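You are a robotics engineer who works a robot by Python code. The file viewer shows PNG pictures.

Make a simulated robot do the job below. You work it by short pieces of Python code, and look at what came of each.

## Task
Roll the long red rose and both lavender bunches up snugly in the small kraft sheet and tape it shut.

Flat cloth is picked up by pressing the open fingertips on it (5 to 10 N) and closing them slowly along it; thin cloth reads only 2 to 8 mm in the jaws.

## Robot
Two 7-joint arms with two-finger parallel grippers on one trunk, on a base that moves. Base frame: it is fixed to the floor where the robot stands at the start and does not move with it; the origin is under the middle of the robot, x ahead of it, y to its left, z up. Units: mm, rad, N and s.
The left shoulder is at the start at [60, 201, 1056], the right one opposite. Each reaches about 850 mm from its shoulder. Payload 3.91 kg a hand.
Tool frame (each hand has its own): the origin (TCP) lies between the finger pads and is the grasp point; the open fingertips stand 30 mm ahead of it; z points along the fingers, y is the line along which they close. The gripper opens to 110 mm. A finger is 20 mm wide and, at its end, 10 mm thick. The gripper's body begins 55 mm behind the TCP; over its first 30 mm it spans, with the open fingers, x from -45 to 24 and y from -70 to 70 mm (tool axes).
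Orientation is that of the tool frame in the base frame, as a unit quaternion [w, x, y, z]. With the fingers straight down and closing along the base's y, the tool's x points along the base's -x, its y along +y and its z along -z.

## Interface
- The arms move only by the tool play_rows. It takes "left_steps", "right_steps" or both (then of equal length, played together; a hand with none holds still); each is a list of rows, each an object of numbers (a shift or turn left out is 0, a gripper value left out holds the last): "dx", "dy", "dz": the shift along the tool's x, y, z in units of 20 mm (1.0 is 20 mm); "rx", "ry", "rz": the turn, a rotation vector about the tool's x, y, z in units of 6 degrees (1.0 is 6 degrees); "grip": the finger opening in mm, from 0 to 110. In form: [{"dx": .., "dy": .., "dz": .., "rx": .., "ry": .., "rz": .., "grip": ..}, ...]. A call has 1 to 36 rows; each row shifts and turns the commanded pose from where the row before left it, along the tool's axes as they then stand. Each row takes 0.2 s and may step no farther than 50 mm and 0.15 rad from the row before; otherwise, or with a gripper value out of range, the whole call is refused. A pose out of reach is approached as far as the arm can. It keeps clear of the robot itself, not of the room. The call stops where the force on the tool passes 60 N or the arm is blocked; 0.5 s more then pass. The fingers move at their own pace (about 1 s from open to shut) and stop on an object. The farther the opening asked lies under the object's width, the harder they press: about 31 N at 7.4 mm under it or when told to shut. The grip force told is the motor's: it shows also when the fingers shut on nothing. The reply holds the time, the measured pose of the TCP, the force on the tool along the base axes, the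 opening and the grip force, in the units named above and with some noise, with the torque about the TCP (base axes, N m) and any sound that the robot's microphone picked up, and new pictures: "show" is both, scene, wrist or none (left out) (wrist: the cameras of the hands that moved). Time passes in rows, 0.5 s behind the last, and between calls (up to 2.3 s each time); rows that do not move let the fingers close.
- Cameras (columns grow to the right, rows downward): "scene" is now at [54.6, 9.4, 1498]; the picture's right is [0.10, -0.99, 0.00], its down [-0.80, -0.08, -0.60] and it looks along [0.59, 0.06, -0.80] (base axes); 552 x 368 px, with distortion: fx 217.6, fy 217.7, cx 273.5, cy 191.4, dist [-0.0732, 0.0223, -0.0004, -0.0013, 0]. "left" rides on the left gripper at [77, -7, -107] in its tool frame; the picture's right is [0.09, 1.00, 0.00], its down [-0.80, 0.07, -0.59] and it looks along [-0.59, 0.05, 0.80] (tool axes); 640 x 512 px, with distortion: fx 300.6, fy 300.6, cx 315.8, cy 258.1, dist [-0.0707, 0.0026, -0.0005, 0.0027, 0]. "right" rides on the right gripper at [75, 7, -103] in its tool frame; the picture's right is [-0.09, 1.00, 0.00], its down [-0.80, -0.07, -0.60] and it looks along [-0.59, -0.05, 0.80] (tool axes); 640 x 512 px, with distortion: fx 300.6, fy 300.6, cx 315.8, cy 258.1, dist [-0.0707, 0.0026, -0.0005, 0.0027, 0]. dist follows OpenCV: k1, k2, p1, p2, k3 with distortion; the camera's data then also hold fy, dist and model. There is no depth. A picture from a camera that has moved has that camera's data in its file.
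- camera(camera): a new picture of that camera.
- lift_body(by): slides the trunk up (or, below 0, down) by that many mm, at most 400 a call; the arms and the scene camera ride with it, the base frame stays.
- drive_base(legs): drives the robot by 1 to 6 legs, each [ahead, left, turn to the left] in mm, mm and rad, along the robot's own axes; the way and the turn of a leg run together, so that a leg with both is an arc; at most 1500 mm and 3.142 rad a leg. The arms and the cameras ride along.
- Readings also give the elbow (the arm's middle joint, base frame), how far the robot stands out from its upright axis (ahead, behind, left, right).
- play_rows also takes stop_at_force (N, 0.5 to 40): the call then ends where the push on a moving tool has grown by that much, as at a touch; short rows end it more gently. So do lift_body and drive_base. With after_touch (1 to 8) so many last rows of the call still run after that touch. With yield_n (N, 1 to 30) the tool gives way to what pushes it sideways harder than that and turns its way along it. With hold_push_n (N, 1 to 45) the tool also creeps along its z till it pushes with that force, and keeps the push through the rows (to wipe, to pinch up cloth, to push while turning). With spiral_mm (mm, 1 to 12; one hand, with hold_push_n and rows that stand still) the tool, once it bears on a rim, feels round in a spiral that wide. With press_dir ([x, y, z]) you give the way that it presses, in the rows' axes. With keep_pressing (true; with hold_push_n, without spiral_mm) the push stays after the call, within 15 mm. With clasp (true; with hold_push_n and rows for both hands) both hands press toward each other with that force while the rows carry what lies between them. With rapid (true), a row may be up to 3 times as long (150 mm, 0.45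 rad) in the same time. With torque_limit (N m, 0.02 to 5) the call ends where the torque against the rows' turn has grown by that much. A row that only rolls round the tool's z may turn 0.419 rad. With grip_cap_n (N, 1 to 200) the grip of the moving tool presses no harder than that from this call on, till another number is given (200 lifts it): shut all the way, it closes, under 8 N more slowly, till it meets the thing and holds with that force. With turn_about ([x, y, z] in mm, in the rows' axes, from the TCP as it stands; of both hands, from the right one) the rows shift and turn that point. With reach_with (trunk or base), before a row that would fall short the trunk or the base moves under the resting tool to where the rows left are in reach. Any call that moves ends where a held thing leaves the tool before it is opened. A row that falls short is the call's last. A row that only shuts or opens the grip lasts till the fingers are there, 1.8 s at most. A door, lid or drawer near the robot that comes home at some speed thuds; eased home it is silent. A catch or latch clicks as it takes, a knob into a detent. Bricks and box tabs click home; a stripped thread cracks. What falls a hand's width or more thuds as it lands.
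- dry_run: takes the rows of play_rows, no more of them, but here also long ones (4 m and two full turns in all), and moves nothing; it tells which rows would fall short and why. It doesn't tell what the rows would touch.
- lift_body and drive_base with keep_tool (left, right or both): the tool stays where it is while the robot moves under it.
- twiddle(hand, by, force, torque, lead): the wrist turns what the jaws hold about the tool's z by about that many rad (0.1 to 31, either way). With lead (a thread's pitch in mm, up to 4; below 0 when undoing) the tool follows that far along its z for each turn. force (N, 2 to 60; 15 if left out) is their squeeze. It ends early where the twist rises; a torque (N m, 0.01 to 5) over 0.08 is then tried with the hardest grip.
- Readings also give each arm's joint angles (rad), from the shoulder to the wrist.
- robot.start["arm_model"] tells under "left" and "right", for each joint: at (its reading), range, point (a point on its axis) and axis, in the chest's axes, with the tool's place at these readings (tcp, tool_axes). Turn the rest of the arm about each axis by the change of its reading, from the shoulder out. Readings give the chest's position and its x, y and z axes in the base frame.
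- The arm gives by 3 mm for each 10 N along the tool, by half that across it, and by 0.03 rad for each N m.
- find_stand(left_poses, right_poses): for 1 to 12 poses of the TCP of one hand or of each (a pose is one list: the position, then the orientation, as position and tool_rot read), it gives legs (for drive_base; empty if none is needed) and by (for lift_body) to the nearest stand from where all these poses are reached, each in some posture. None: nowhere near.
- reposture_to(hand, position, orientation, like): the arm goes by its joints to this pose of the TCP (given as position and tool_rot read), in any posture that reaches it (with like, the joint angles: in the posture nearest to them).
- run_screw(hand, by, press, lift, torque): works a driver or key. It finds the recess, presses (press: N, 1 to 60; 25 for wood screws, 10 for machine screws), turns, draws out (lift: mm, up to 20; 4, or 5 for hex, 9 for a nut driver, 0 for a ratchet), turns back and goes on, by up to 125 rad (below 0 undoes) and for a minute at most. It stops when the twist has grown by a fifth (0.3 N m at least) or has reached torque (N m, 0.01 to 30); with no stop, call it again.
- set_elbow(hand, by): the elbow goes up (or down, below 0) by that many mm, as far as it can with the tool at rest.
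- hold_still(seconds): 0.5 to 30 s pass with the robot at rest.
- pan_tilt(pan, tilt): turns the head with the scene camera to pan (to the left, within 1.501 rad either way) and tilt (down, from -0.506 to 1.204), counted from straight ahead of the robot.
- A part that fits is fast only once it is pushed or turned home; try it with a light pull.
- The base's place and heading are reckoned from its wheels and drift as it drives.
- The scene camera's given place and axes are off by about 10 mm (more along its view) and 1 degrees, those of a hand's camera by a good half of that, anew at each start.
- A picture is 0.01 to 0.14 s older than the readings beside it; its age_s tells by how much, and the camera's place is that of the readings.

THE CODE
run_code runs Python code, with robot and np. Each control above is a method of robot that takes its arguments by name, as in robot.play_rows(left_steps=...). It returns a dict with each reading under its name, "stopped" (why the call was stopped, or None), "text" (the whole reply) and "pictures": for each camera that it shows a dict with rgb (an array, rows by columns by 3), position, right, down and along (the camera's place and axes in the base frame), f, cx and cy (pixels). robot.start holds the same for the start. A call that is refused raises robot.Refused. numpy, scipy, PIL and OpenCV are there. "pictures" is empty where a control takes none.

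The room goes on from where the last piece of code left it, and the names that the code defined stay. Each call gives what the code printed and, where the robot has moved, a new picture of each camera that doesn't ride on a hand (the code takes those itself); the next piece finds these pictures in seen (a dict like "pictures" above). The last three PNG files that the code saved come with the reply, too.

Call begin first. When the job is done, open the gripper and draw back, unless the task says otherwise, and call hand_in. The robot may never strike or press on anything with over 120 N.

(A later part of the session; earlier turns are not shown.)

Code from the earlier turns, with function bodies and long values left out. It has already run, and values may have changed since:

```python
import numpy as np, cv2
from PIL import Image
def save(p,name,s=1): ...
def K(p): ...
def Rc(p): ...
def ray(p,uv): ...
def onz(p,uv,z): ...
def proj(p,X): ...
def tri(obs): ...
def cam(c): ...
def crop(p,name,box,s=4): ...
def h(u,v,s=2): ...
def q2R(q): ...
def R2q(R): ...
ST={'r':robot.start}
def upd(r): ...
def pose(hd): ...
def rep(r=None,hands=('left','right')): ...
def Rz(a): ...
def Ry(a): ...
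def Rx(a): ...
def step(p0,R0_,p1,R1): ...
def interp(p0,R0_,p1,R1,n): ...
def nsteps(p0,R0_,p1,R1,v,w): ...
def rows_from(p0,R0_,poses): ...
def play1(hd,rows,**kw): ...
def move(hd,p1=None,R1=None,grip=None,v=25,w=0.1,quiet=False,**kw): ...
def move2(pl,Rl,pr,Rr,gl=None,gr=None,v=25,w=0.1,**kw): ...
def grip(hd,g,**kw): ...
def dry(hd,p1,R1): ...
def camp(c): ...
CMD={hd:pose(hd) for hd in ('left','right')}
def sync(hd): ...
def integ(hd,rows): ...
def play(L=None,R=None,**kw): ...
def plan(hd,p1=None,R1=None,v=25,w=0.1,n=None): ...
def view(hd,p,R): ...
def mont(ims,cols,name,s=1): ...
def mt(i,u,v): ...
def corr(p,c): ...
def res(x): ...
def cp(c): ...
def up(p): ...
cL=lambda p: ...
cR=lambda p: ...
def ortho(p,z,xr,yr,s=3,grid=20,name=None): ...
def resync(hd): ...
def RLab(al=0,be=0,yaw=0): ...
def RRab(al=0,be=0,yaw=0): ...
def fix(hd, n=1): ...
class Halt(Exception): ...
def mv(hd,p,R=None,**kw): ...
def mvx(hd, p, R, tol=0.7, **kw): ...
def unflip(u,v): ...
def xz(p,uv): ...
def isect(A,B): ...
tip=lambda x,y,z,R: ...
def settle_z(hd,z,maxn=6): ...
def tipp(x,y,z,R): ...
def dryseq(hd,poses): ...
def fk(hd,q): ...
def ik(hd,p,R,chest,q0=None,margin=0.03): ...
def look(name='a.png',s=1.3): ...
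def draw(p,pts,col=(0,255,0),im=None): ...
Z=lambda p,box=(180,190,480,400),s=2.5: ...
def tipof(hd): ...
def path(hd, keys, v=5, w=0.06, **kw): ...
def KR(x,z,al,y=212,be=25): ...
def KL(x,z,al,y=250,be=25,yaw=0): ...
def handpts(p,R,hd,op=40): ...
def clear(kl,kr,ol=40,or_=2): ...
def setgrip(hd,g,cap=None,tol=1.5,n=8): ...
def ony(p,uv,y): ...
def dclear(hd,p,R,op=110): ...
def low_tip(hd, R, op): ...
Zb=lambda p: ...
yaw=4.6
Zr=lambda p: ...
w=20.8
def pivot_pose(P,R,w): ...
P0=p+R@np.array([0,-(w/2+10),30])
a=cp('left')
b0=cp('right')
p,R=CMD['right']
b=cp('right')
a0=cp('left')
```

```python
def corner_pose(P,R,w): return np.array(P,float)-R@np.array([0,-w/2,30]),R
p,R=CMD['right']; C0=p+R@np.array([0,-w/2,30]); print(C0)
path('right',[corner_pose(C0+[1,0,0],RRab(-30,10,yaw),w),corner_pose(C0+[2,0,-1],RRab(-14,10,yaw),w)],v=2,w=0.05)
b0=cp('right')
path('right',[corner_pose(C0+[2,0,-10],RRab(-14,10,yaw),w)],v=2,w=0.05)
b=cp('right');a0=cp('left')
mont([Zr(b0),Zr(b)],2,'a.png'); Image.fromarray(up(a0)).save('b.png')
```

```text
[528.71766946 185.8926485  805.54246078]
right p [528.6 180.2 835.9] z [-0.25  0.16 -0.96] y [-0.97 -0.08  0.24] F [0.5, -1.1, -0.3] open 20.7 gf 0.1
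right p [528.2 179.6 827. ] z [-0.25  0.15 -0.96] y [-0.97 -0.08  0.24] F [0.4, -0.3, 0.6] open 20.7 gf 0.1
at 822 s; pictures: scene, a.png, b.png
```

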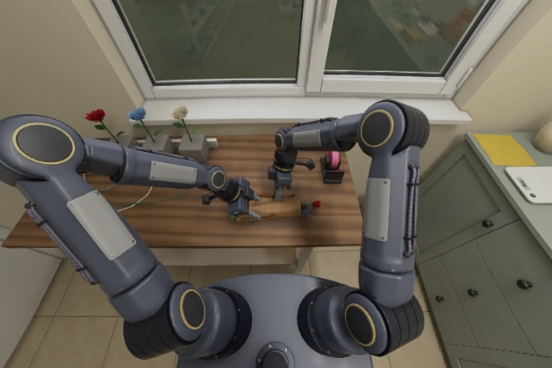

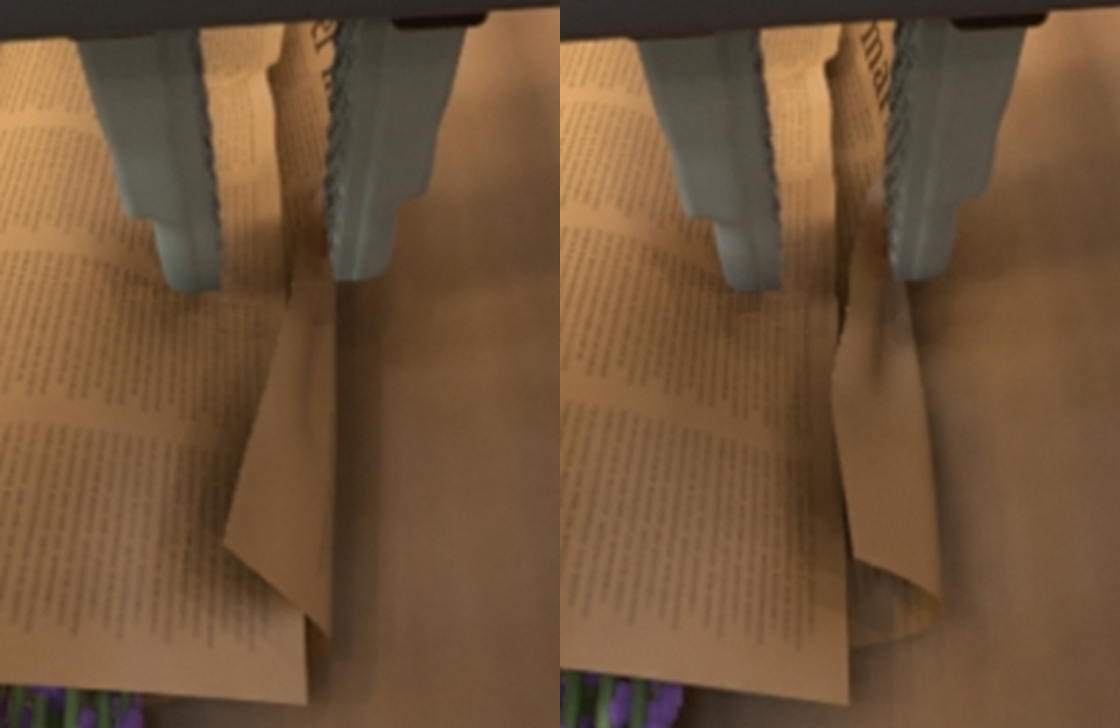

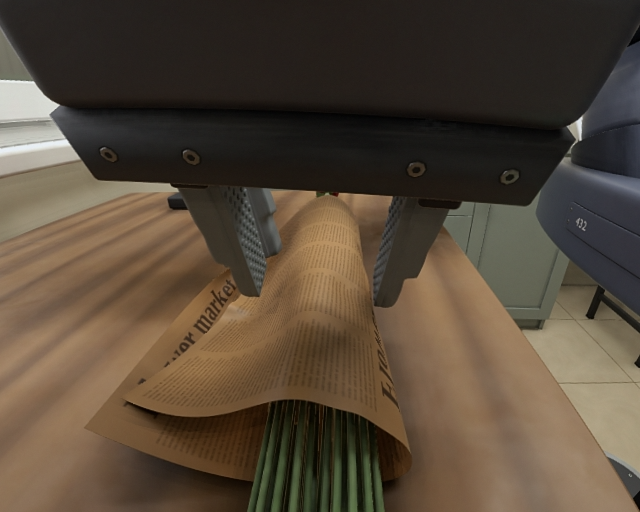

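```python
path('right',[corner_pose(C0+[3,0,0],RRab(-20,10,yaw),w),corner_pose(C0+[22,0,-4],RRab(-30,10,yaw),w),corner_pose(C0+[45,0,-5],RRab(-25,10,yaw),w)],v=3,w=0.05)
p,R=CMD['right']; mv('right',p+[-10,-20,70],RRab(-10,10),v=12)
mv('right',[470,-12,905],RRab(0,45),v=20,grip=110)
mv('right',[460,-12,850],RRab(0,56),v=15)
ims=[Z(cp('right'),(170,180,450,380),2.5)]
path('left',[KL(462,835,0,235,15,1),KL(440,868,0,225,8,1)],v=4)
ims.append(Z(cp('right'),(170,180,450,380),2.5))
path('left',[KL(400,885,0,225,8,1),KL(360,880,0,225,8,1)],v=4)
ims.append(Z(cp('right'),(170,180,450,380),2.5))
mont(ims,2,'a.png')
```

```text
right p [578.1 181.2 831.2] z [-0.43  0.13 -0.89] y [-0.9  -0.08  0.42] F [0.2, 0.6, -0.5] open 20.7 gf 0.1
right p [567.5 161.6 901.4] z [-0.17  0.17 -0.97] y [-0.98  0.    0.17] F [-0.5, -0.3, -0.3] open 20.7 gf 0.1
right p [468.7 -13.2 904.9] z [ 0.    0.71 -0.7 ] y [-1.  0. -0.] F [-0.4, 0.2, -1.2] open 109.8 gf 0.1
right p [460.1 -13.7 850.4] z [-0.    0.83 -0.56] y [-1. -0.  0.] F [0.1, -0.4, 0.6] open 109.8 gf 0.0
left p [442.5 229.4 900. ] z [ 0.   -0.15 -0.99] y [ 1.    0.02 -0.  ] F [0.0, 0.7, -0.5] open 56.1 gf 0.0
left p [362.  227.3 914.2] z [ 0.   -0.15 -0.99] y [ 1.    0.02 -0.  ] F [-0.1, -0.2, 0.2] open 56.1 gf 0.1
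at 841 s; pictures: scene, a.png
```

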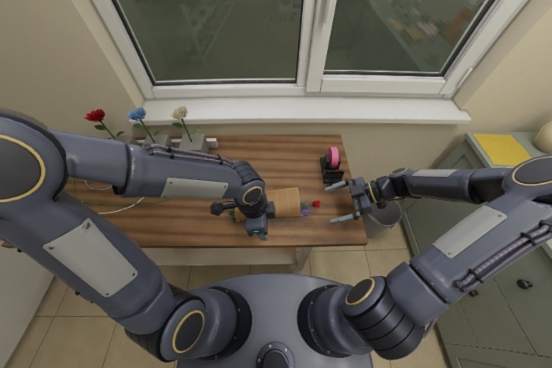

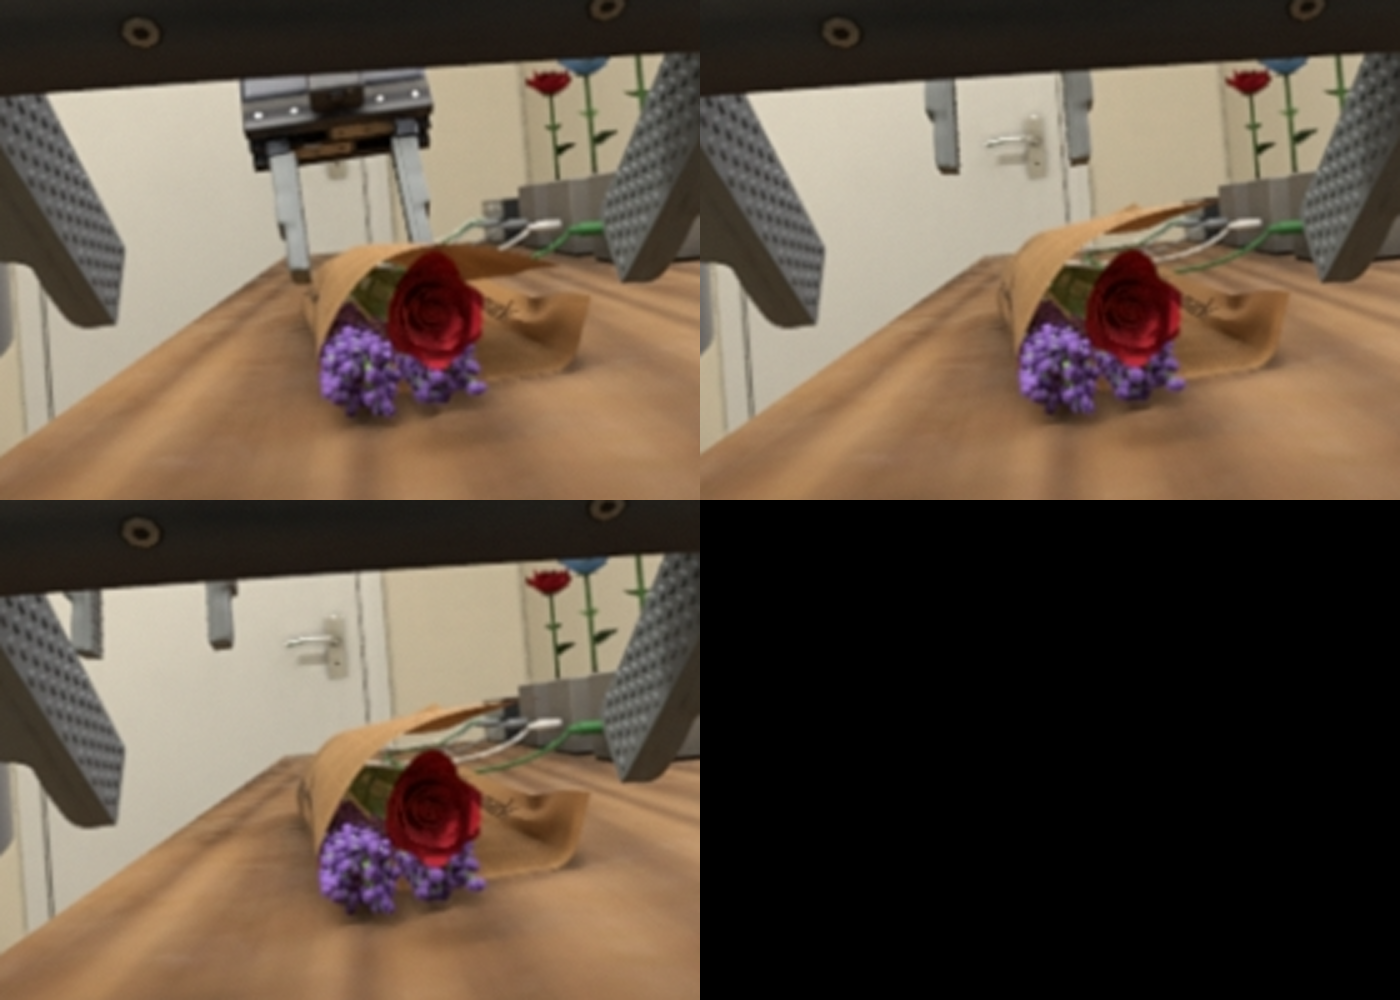

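```python
r=robot.hold_still(seconds=0.5); upd(r); rep(r)
pl=cp('left'); pr=cp('right'); ps=cp('scene')
from PIL import Image
mont([up(pl),up(pr)],2,'a.png',1.5)
```

```text
left p [362.1 227.3 914.1] z [ 0.   -0.15 -0.99] y [ 1.    0.02 -0.  ] F [-0.1, 0.4, -0.4] open 56.1 gf 0.0
right p [459.6 -13.8 849.3] z [-0.    0.83 -0.56] y [-1. -0.  0.] F [0.8, 0.0, -0.1] open 109.8 gf 0.1
<lambda> (p, box=(180, 190, 480, 400), s=2.5)
at 842 s; pictures: scene, a.png
```

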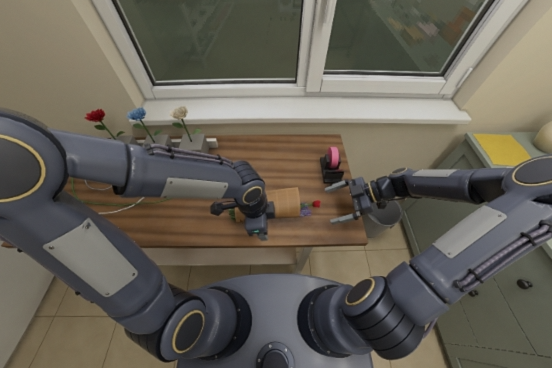

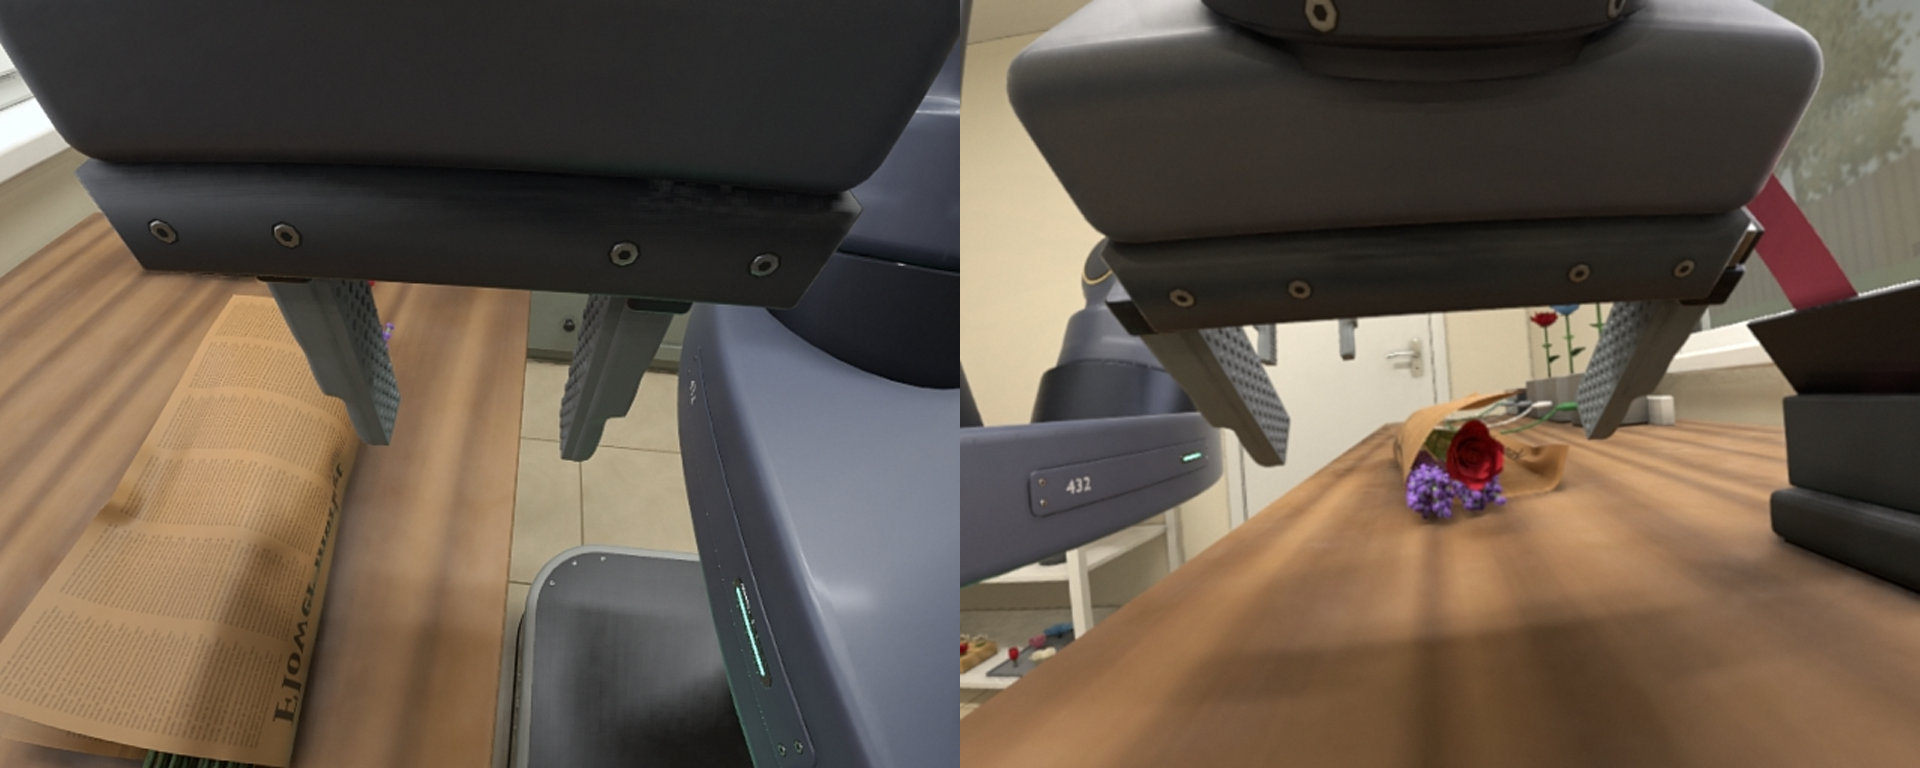

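```python
sync('left'); sync('right')
mv('left',[380,235,960],RLab(0,0),grip=110)
mv('left',[490,275,950],RLab(0,-5))
pt=cp('left'); a=ortho(pt,815,(400,580),(20,380),s=4,grid=20)
mv('left',[470,400,930],RLab(0,30))
mv('left',[470,450,845],RLab(0,52))
pl=cp('left'); pr=cp('right')
Image.fromarray(a).save('b.png')
mont([Z(pl,(220,230,440,370),4),Z(pr,(260,230,480,370),4)],2,'a.png',1)
```

```text
left p [378.4 234.5 958. ] z [-0.    0.01 -1.  ] y [ 1. -0. -0.] F [-0.5, -0.5, -0.8] open 110.1 gf 0.0
left p [488.4 276.  947.5] z [-0.    0.09 -1.  ] y [1. 0. 0.] F [0.8, -0.5, -0.4] open 110.1 gf 0.0
left p [470.6 400.9 928.8] z [ 0.   -0.49 -0.87] y [1. 0. 0.] F [0.1, 0.4, 0.3] open 110.1 gf 0.0
left p [469.2 451.5 842. ] z [ 0.   -0.79 -0.62] y [ 1.   -0.    0.01] F [-0.1, -0.3, 0.3] open 110.1 gf 0.0
at 847 s; pictures: scene, b.png, a.png
```

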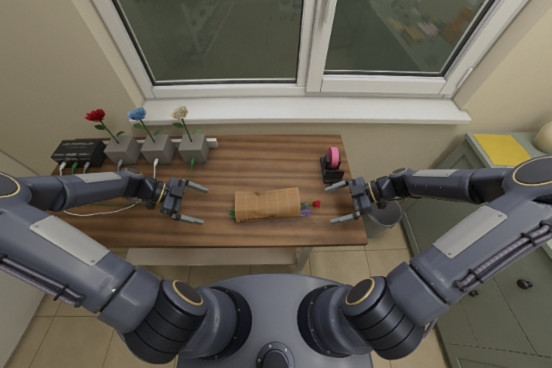

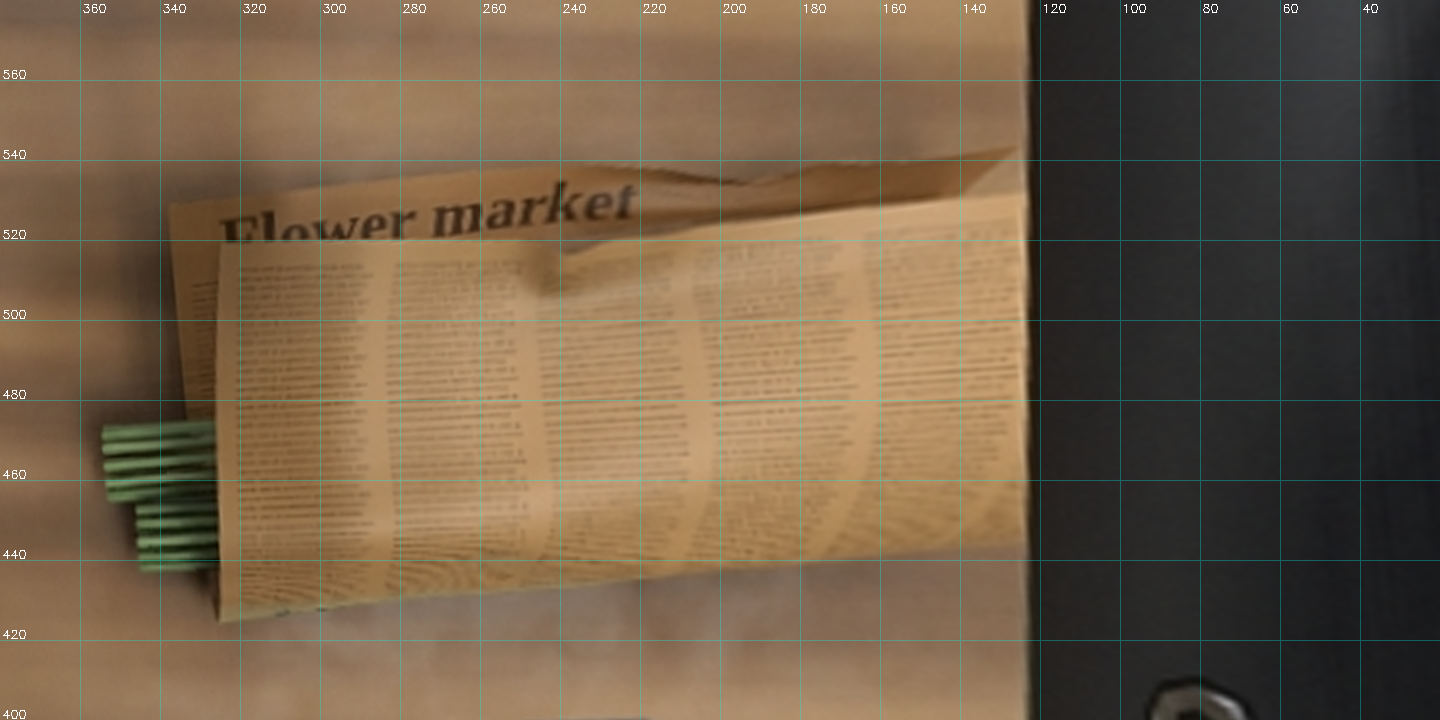

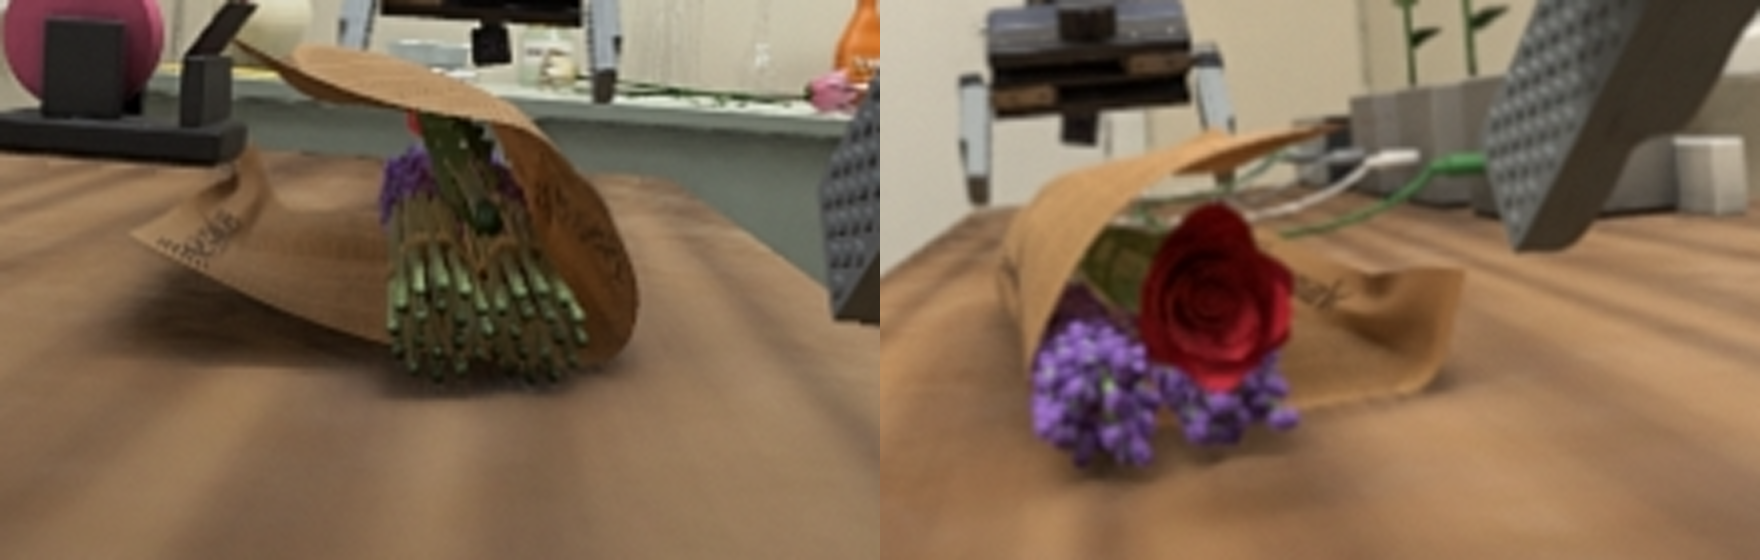

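```python
def orthoy(p,y,xr=(400,580),zr=(765,865),s=5,grid=10):
    xs=np.arange(xr[0],xr[1],1/s); zs=np.arange(zr[1],zr[0],-1/s)
    X,Zz=np.meshgrid(xs,zs)
    P=np.stack([X,np.full_like(X,y),Zz],-1).reshape(-1,3)
    c=(P-p['position'])@Rc(p); n=c[:,:2]/np.maximum(c[:,2:],1e-3); r2=(n**2).sum(1,keepdims=True)
    k1,k2,p1,p2,_=p['dist']; x,y_=n[:,:1],n[:,1:]
    f=1+k1*r2+k2*r2**2
    u=(x*f+2*p1*x*y_+p2*(r2+2*x*x))*p['f']+p['cx']; v=(y_*f+p1*(r2+2*y_*y_)+2*p2*x*y_)*p['fy']+p['cy']
    u[r2>3.5]=-10
    im=cv2.remap(p['rgb'],u.reshape(X.shape).astype('f4'),v.reshape(X.shape).astype('f4'),cv2.INTER_CUBIC)
    if grid:
        o=im.copy()
        for x in range(int(np.ceil(xr[0]/grid))*grid,int(xr[1]),grid):
            c_=int(round((x-xr[0])*s)); cv2.line(o,(c_,0),(c_,im.shape[0]),(0,255,255),1)
            if x%20==0:
                for q in (im,o): cv2.putText(q,str(x),(c_+2,12),0,0.4,(255,255,255),1)
        for z in range(int(np.ceil(zr[0]/grid))*grid,int(zr[1]),grid):
            r_=int(round((zr[1]-z)*s)); cv2.line(o,(0,r_),(im.shape[1],r_),(0,255,255),1)
            for q in (im,o): cv2.putText(q,str(z),(2,r_-2),0,0.4,(255,255,255),1)
        im=cv2.addWeighted(im,0.78,o,0.22,0)
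    return im
print(pl['position'],pr['position'])
mont([orthoy(pl,329),orthoy(pr,109)],2,'a.png',1)
```

```text
[457.5013965  585.6162644  847.02705636] [ 455.35022355 -160.6067226   847.19358211]
at 847 s; pictures: a.png
```

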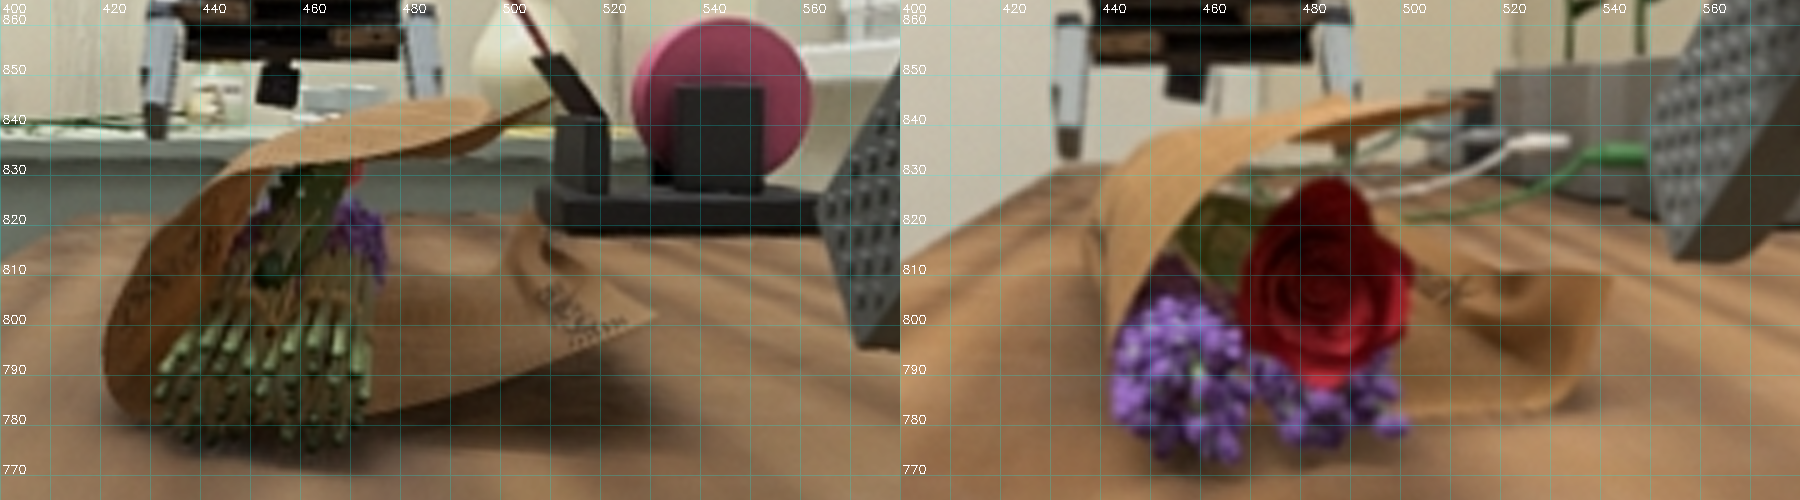

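```python
pr0=pr; pl0=pl; pt0=pt
mv('right',[465,-12,905],RRab(0,45))
mv('right',[480,90,950],RRab(0,5))
mv('right',[490,170,935],RRab(0,5),grip=75)
pt2=cp('right'); print(pt0['position'],pt2['position'])
mont([ortho(pt0,843,(400,580),(60,360),s=3,grid=20),ortho(pt2,843,(400,580),(60,360),s=3,grid=20)],2,'a.png',1)
Image.fromarray(ortho(pt2,793,(400,580),(20,340),s=4,grid=20)).save('b.png')
```

```text
right p [465.4 -11.  905.8] z [ 0.    0.7  -0.71] y [-1.  0. -0.] F [-0.7, -0.5, -0.2] open 109.8 gf 0.1
right p [481.   92.5 951. ] z [ 0.01  0.08 -1.  ] y [-1.    0.   -0.01] F [-0.3, 0.1, -0.1] open 109.8 gf 0.1
right p [489.7 171.5 934. ] z [-0.    0.08 -1.  ] y [-1.  0.  0.] F [0.1, -0.6, -0.6] open 75.1 gf 0.0
[ 477.79661225  345.7241269  1061.36946344] [ 484.6400588    76.97115351 1048.12460086]
at 852 s; pictures: scene, a.png, b.png
```

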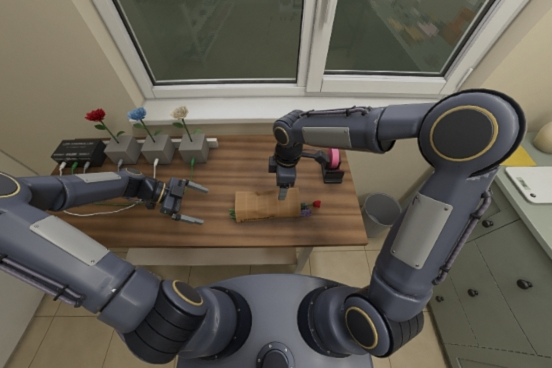

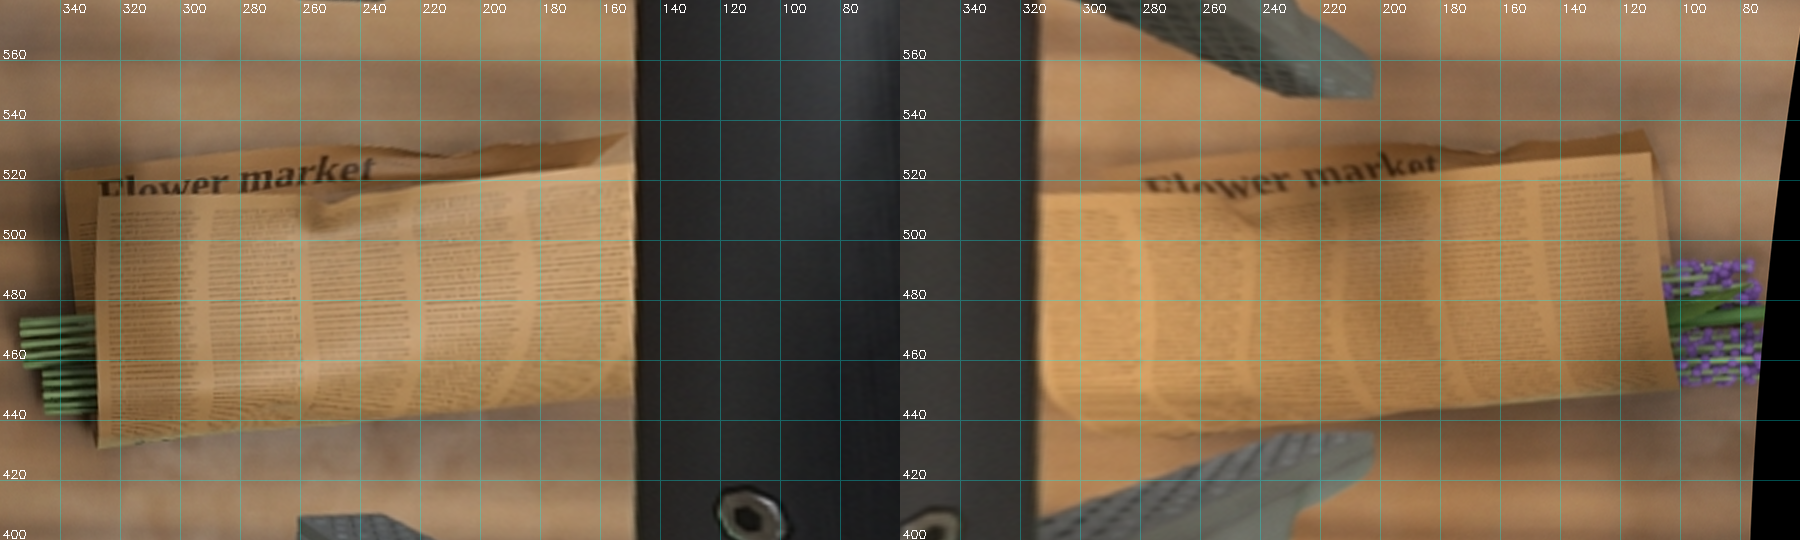

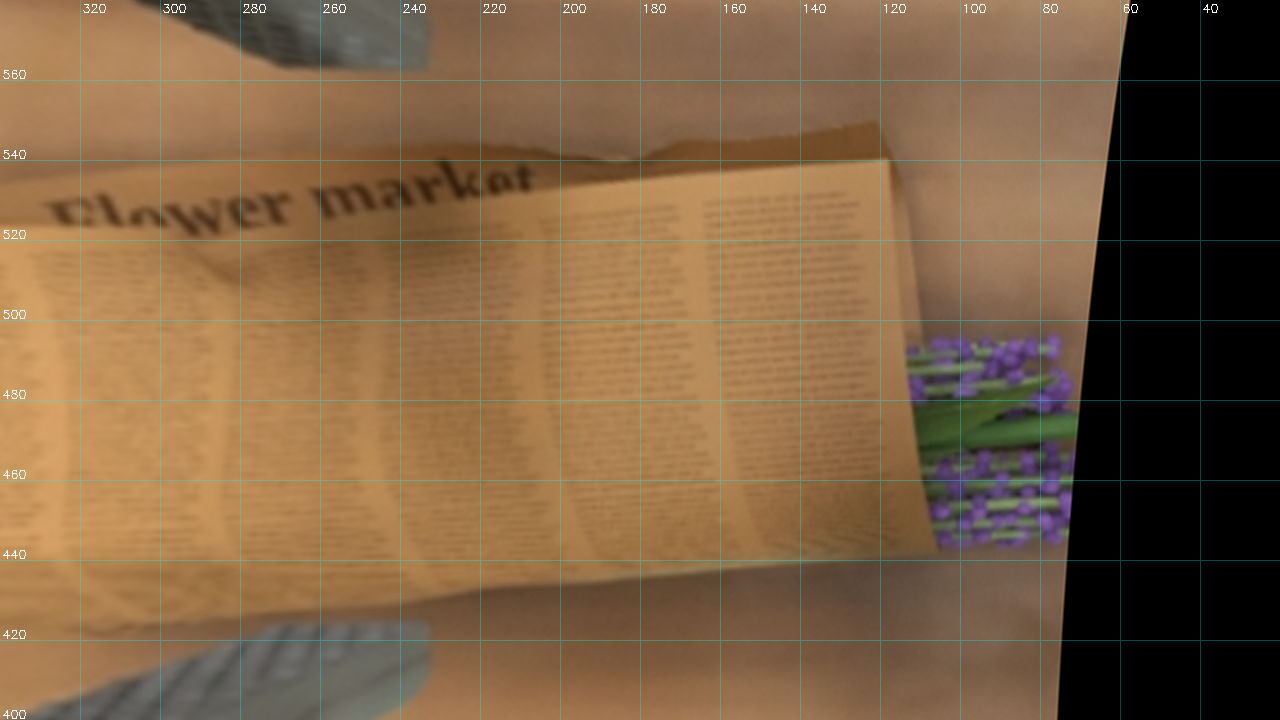

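```python
YAW=3.2
def RH(hd,al,be,yaw=None):
    yaw=YAW if yaw is None else yaw
    return RLab(al,be,yaw) if hd=='left' else RRab(al,be,yaw)
def fvec(al,yaw=None):
    yaw=YAW if yaw is None else yaw
    a=np.radians(al); return Rz(yaw)@np.array([np.cos(a),0,np.sin(a)])
def FAR(hd,x,y,z,al,be,w,yaw=None):
    # pose with the far finger's inner tip edge centre at (x,y,z)
    R=RH(hd,al,be,yaw); c=np.array([x,y,z],float)-w/2*fvec(al,yaw)
    return c-30*R[:,2],R
def fartip(hd):
    p,R=pose(hd); w=ST['r'][hd+'_opening']; f=R[:,1]*(1 if R[0,1]>0 else -1)
    return (p+30*R[:,2]+w/2*f).round(1),(p+30*R[:,2]-w/2*f).round(1)
k=FAR('right',509,180,853,0,10,85)
mvx('right',*k,grip=85)
print(fartip('right'))
p1=cp('left'); q1=cp('right')
path('right',[FAR('right',x,180,z,0,10,85) for x,z in [(509,838),(508,826),(505,817)]],v=4)
print(fartip('right'))
p2=cp('left'); q2=cp('right')
mont([orthoy(p1,180,s=4),orthoy(p2,180,s=4),cv2.resize(Z(q1,(120,170,520,400),1),(720,400)),cv2.resize(Z(q2,(120,170,520,400),1),(720,400))],2,'a.png',1)
Image.fromarray(up(q2)).resize((1280,1024),Image.BICUBIC).save('b.png')
```

```text
right p [467.2 172.3 883. ] z [-0.01  0.17 -0.99] y [-1.   -0.05  0.  ] F [-1.0, 0.7, 0.6] open 85.0 gf 0.0
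(array([509.3, 179.6, 853.3]), array([424.4, 175.2, 853.5]))
right p [465.  172.7 847. ] z [-0.01  0.17 -0.99] y [-1.   -0.05  0.  ] F [0.2, -1.2, 0.1] open 85.0 gf 0.0
(array([507.1, 180. , 817.3]), array([422.2, 175.6, 817.5]))
at 856 s; pictures: scene, a.png, b.png
```

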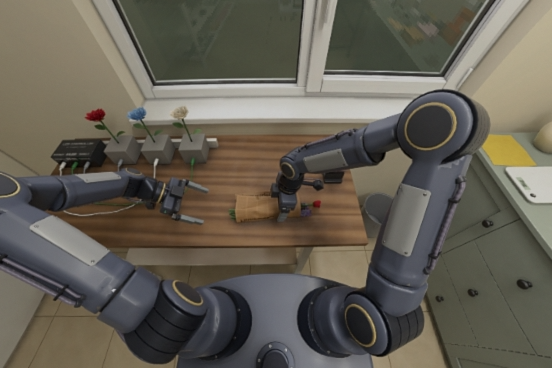

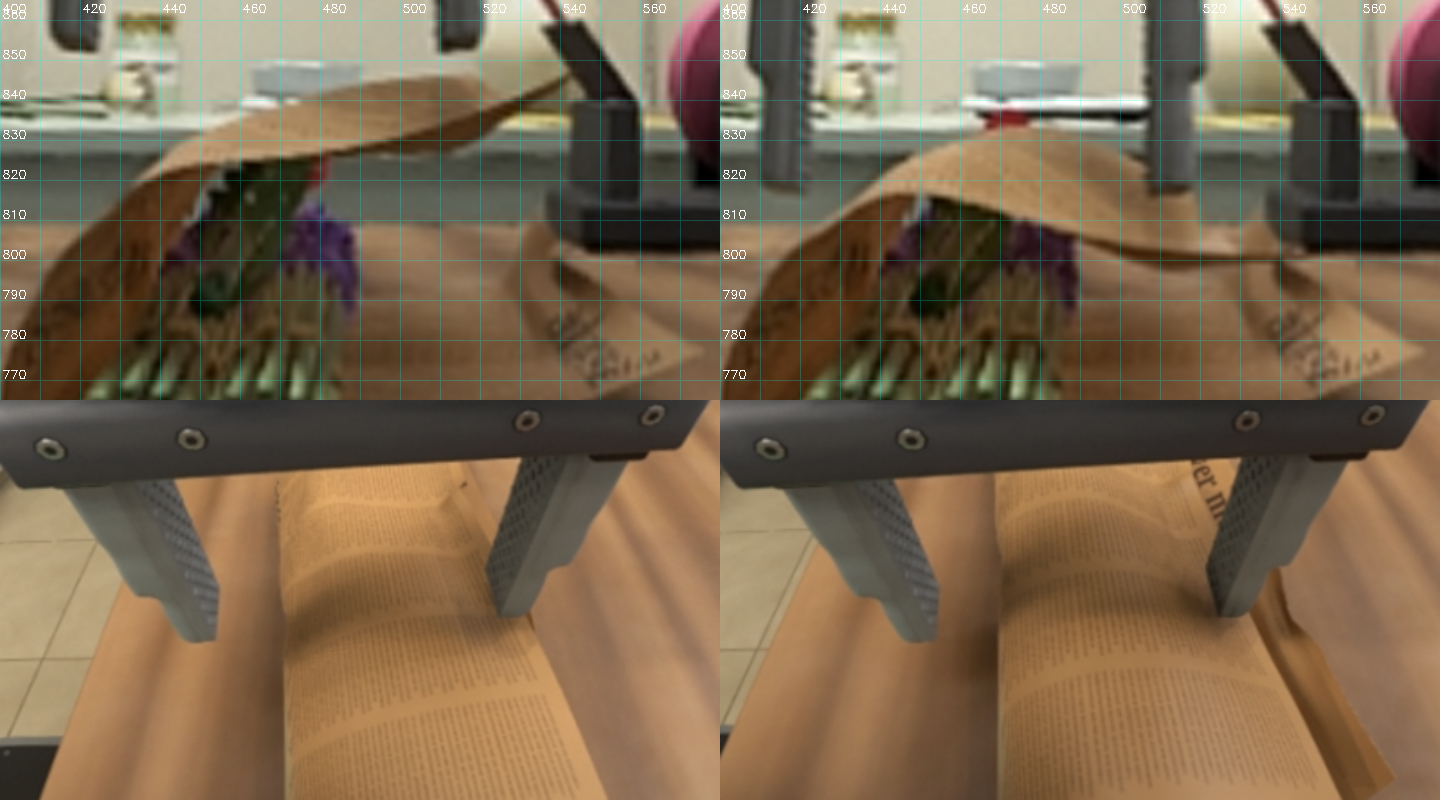

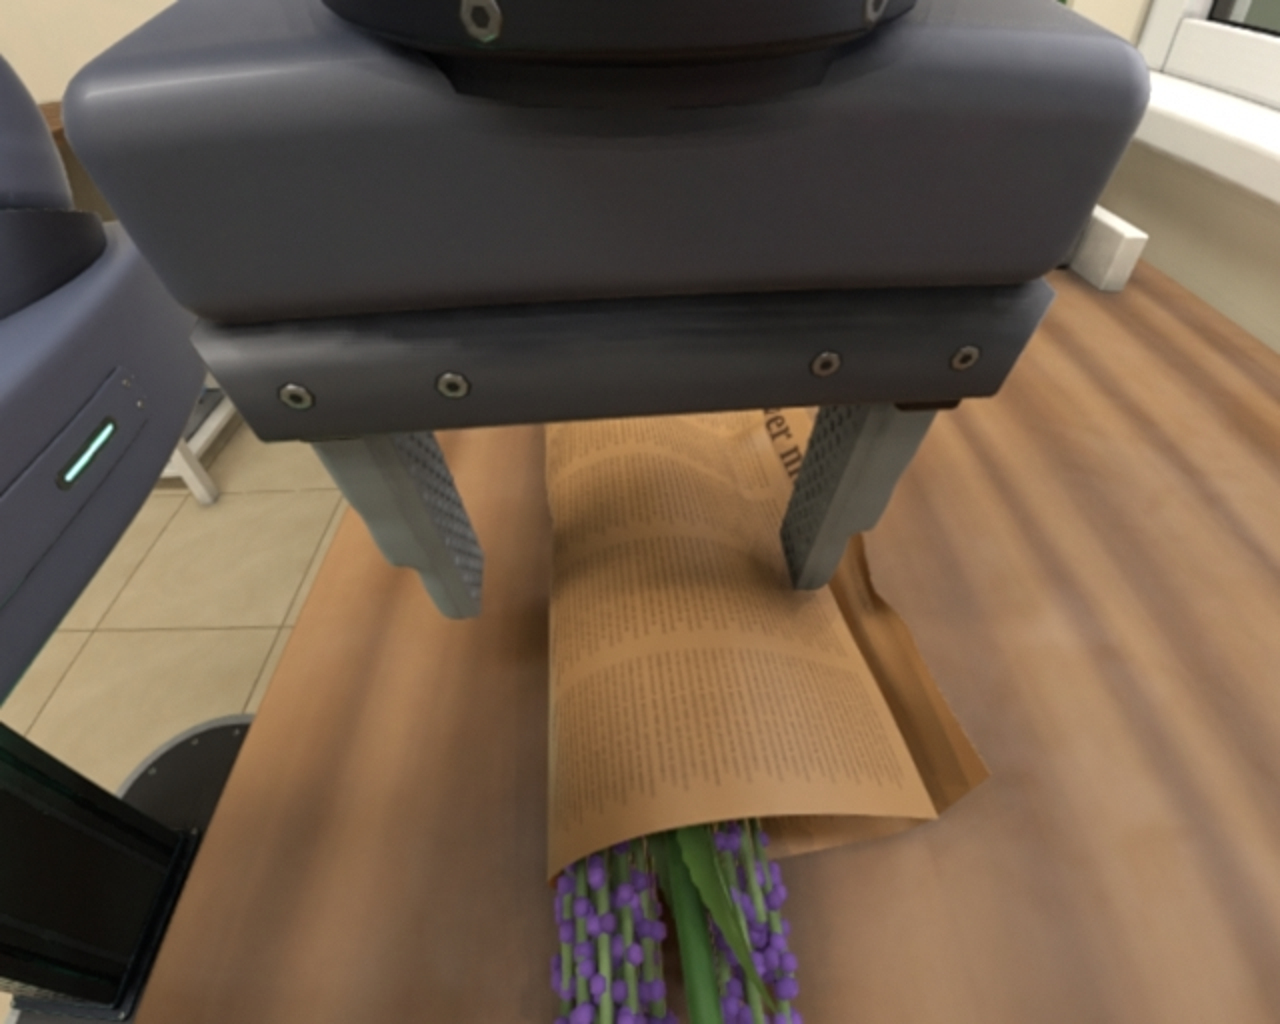

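```python
def views(y=180,name='a.png',box=(120,200,560,480)):
    p=cp('left'); q=cp('right')
    mont([orthoy(p,329,s=5,xr=(400,570),zr=(765,873)),cv2.resize(Z(q,box,1),(850,540),interpolation=cv2.INTER_CUBIC)],2,name,1)
    return p,q
path('right',[FAR('right',x,180,z,0,10,85) for x,z in [(501,810),(496,804)]],v=3)
print(fartip('right'))
p2,q2=views()
```

```text
right p [455.1 172.1 834. ] z [-0.01  0.17 -0.99] y [-1.   -0.05  0.  ] F [0.7, 0.1, -0.1] open 85.0 gf 0.1
(array([497.2, 179.4, 804.3]), array([412.3, 175. , 804.5]))
at 858 s; pictures: scene, a.png
```

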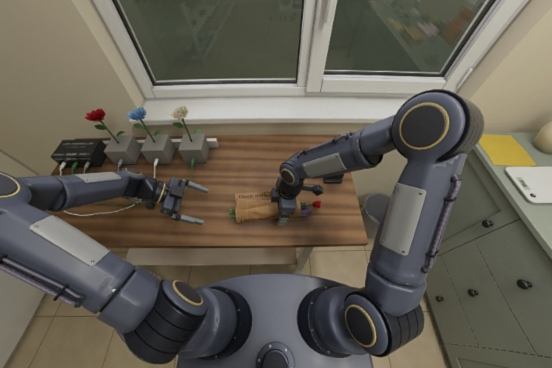

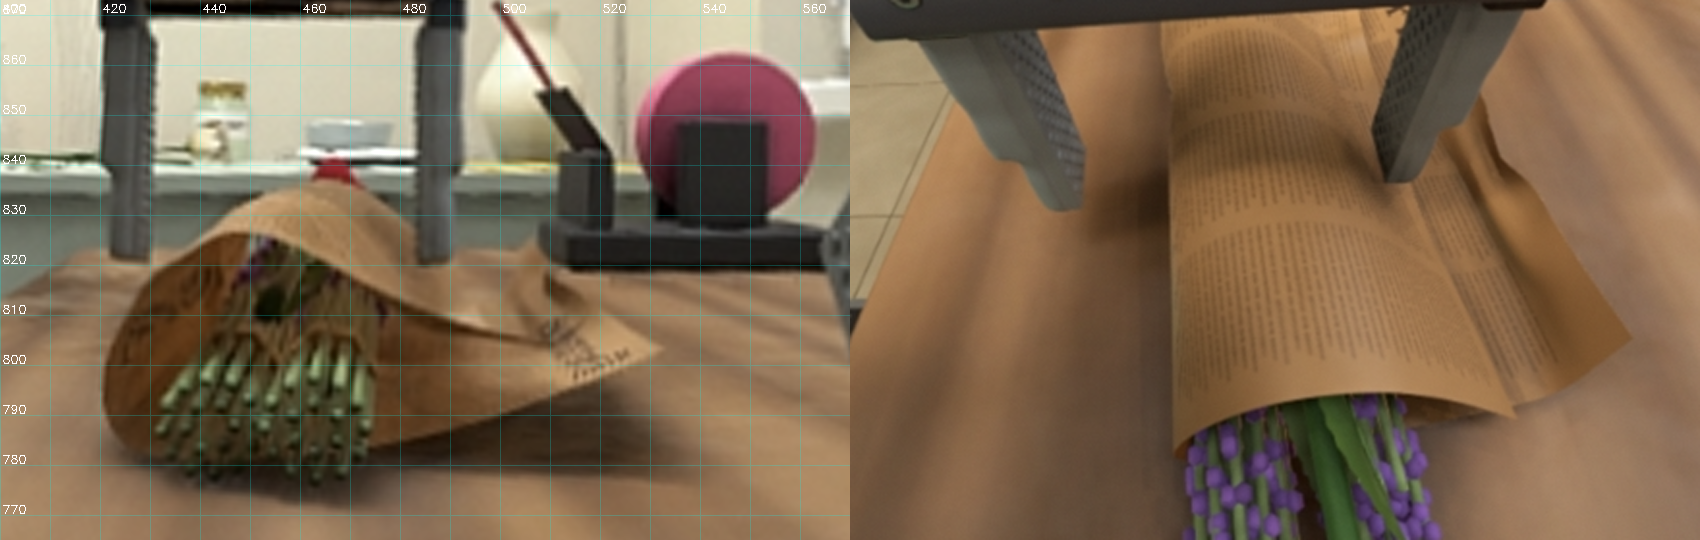

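```python
path('right',[FAR('right',x,180,z,0,10,85) for x,z in [(491,800),(487,799)]],v=2.5)
print(fartip('right'))
p2,q2=views()
for y in (230,240,250):
    for be in (10,15,20):
        print(y,be,clear(FAR('left',500,y,786,0,be,85),CMD['right'],85,85))
```

```text
right p [447.2 172.9 827.9] z [-0.01  0.17 -0.99] y [-1.   -0.05  0.  ] F [0.0, 0.7, -0.2] open 85.0 gf 0.2
(array([489.3, 180.2, 798.2]), array([404.4, 175.8, 798.4]))
230 10 (1.1, 4.3, 17.3)
230 15 (1.5, 3.4, 17.3)
230 20 (9.9, 2.6, 17.3)
240 10 (3.6, 4.3, 17.3)
240 15 (10.8, 3.4, 17.3)
240 20 (18.8, 2.6, 17.3)
250 10 (12.2, 4.3, 17.3)
250 15 (20.8, 3.4, 17.3)
250 20 (28.0, 2.6, 17.3)
at 859 s; pictures: scene, a.png
```

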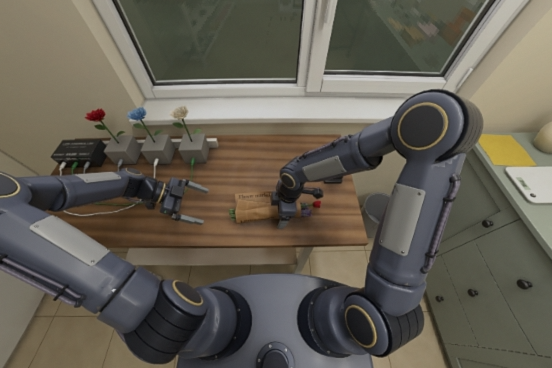

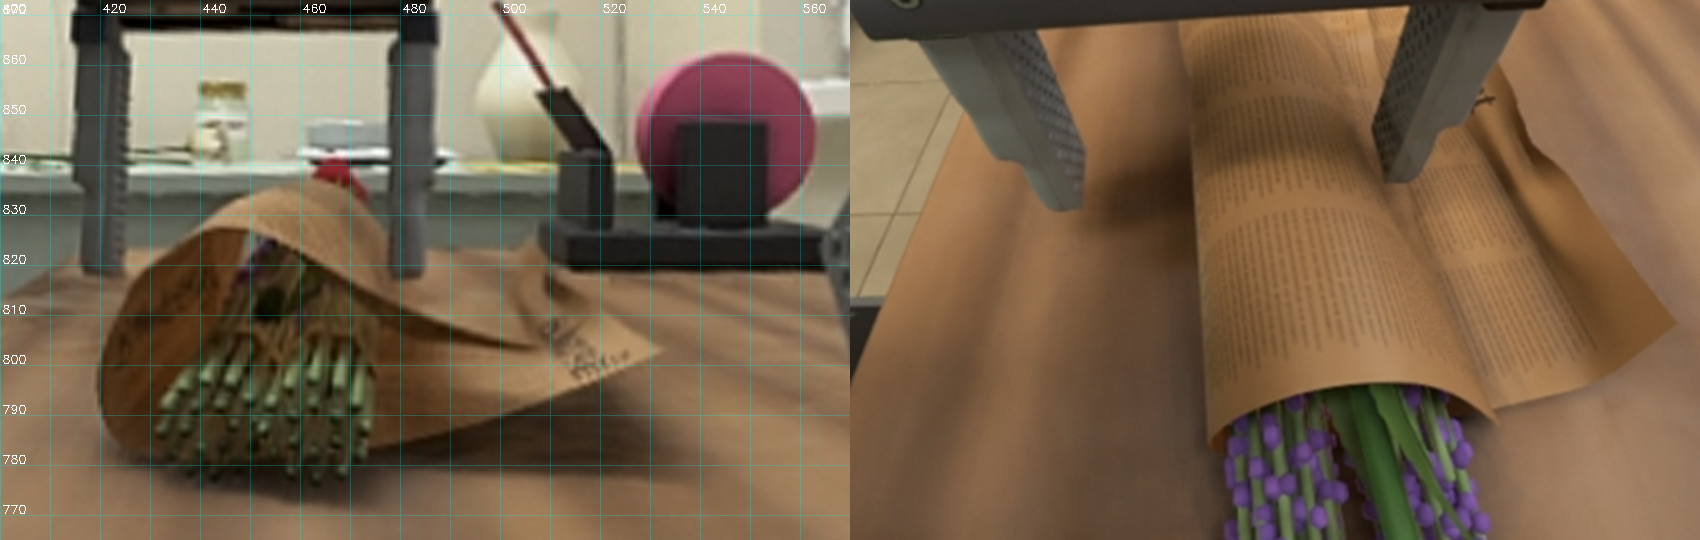

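```python
mv('left',[470,400,920],RLab(0,30),grip=90)
k=FAR('left',505,300,880,0,15,90); print(clear(k,CMD['right'],90,85))
mvx('left',*k)
p3=cp('left')
mont([ortho(p3,797,(400,560),(160,380),s=4,grid=10)],1,'a.png',1)
Image.fromarray(up(p3)).resize((1280,1024),Image.BICUBIC).save('b.png')
print(p3['position'])
```

```text
left p [471.2 398.8 918.3] z [ 0.   -0.49 -0.87] y [1. 0. 0.] F [0.3, 1.1, 0.3] open 89.8 gf 0.0
(78.8, 97.4, 17.3)
left p [459.6 304.6 908.2] z [ 0.02 -0.26 -0.97] y [1.   0.06 0.  ] F [1.1, 0.2, -0.9] open 89.8 gf 0.0
[443.97070831 408.18717432 992.06530683]
at 863 s; pictures: scene, a.png, b.png
```

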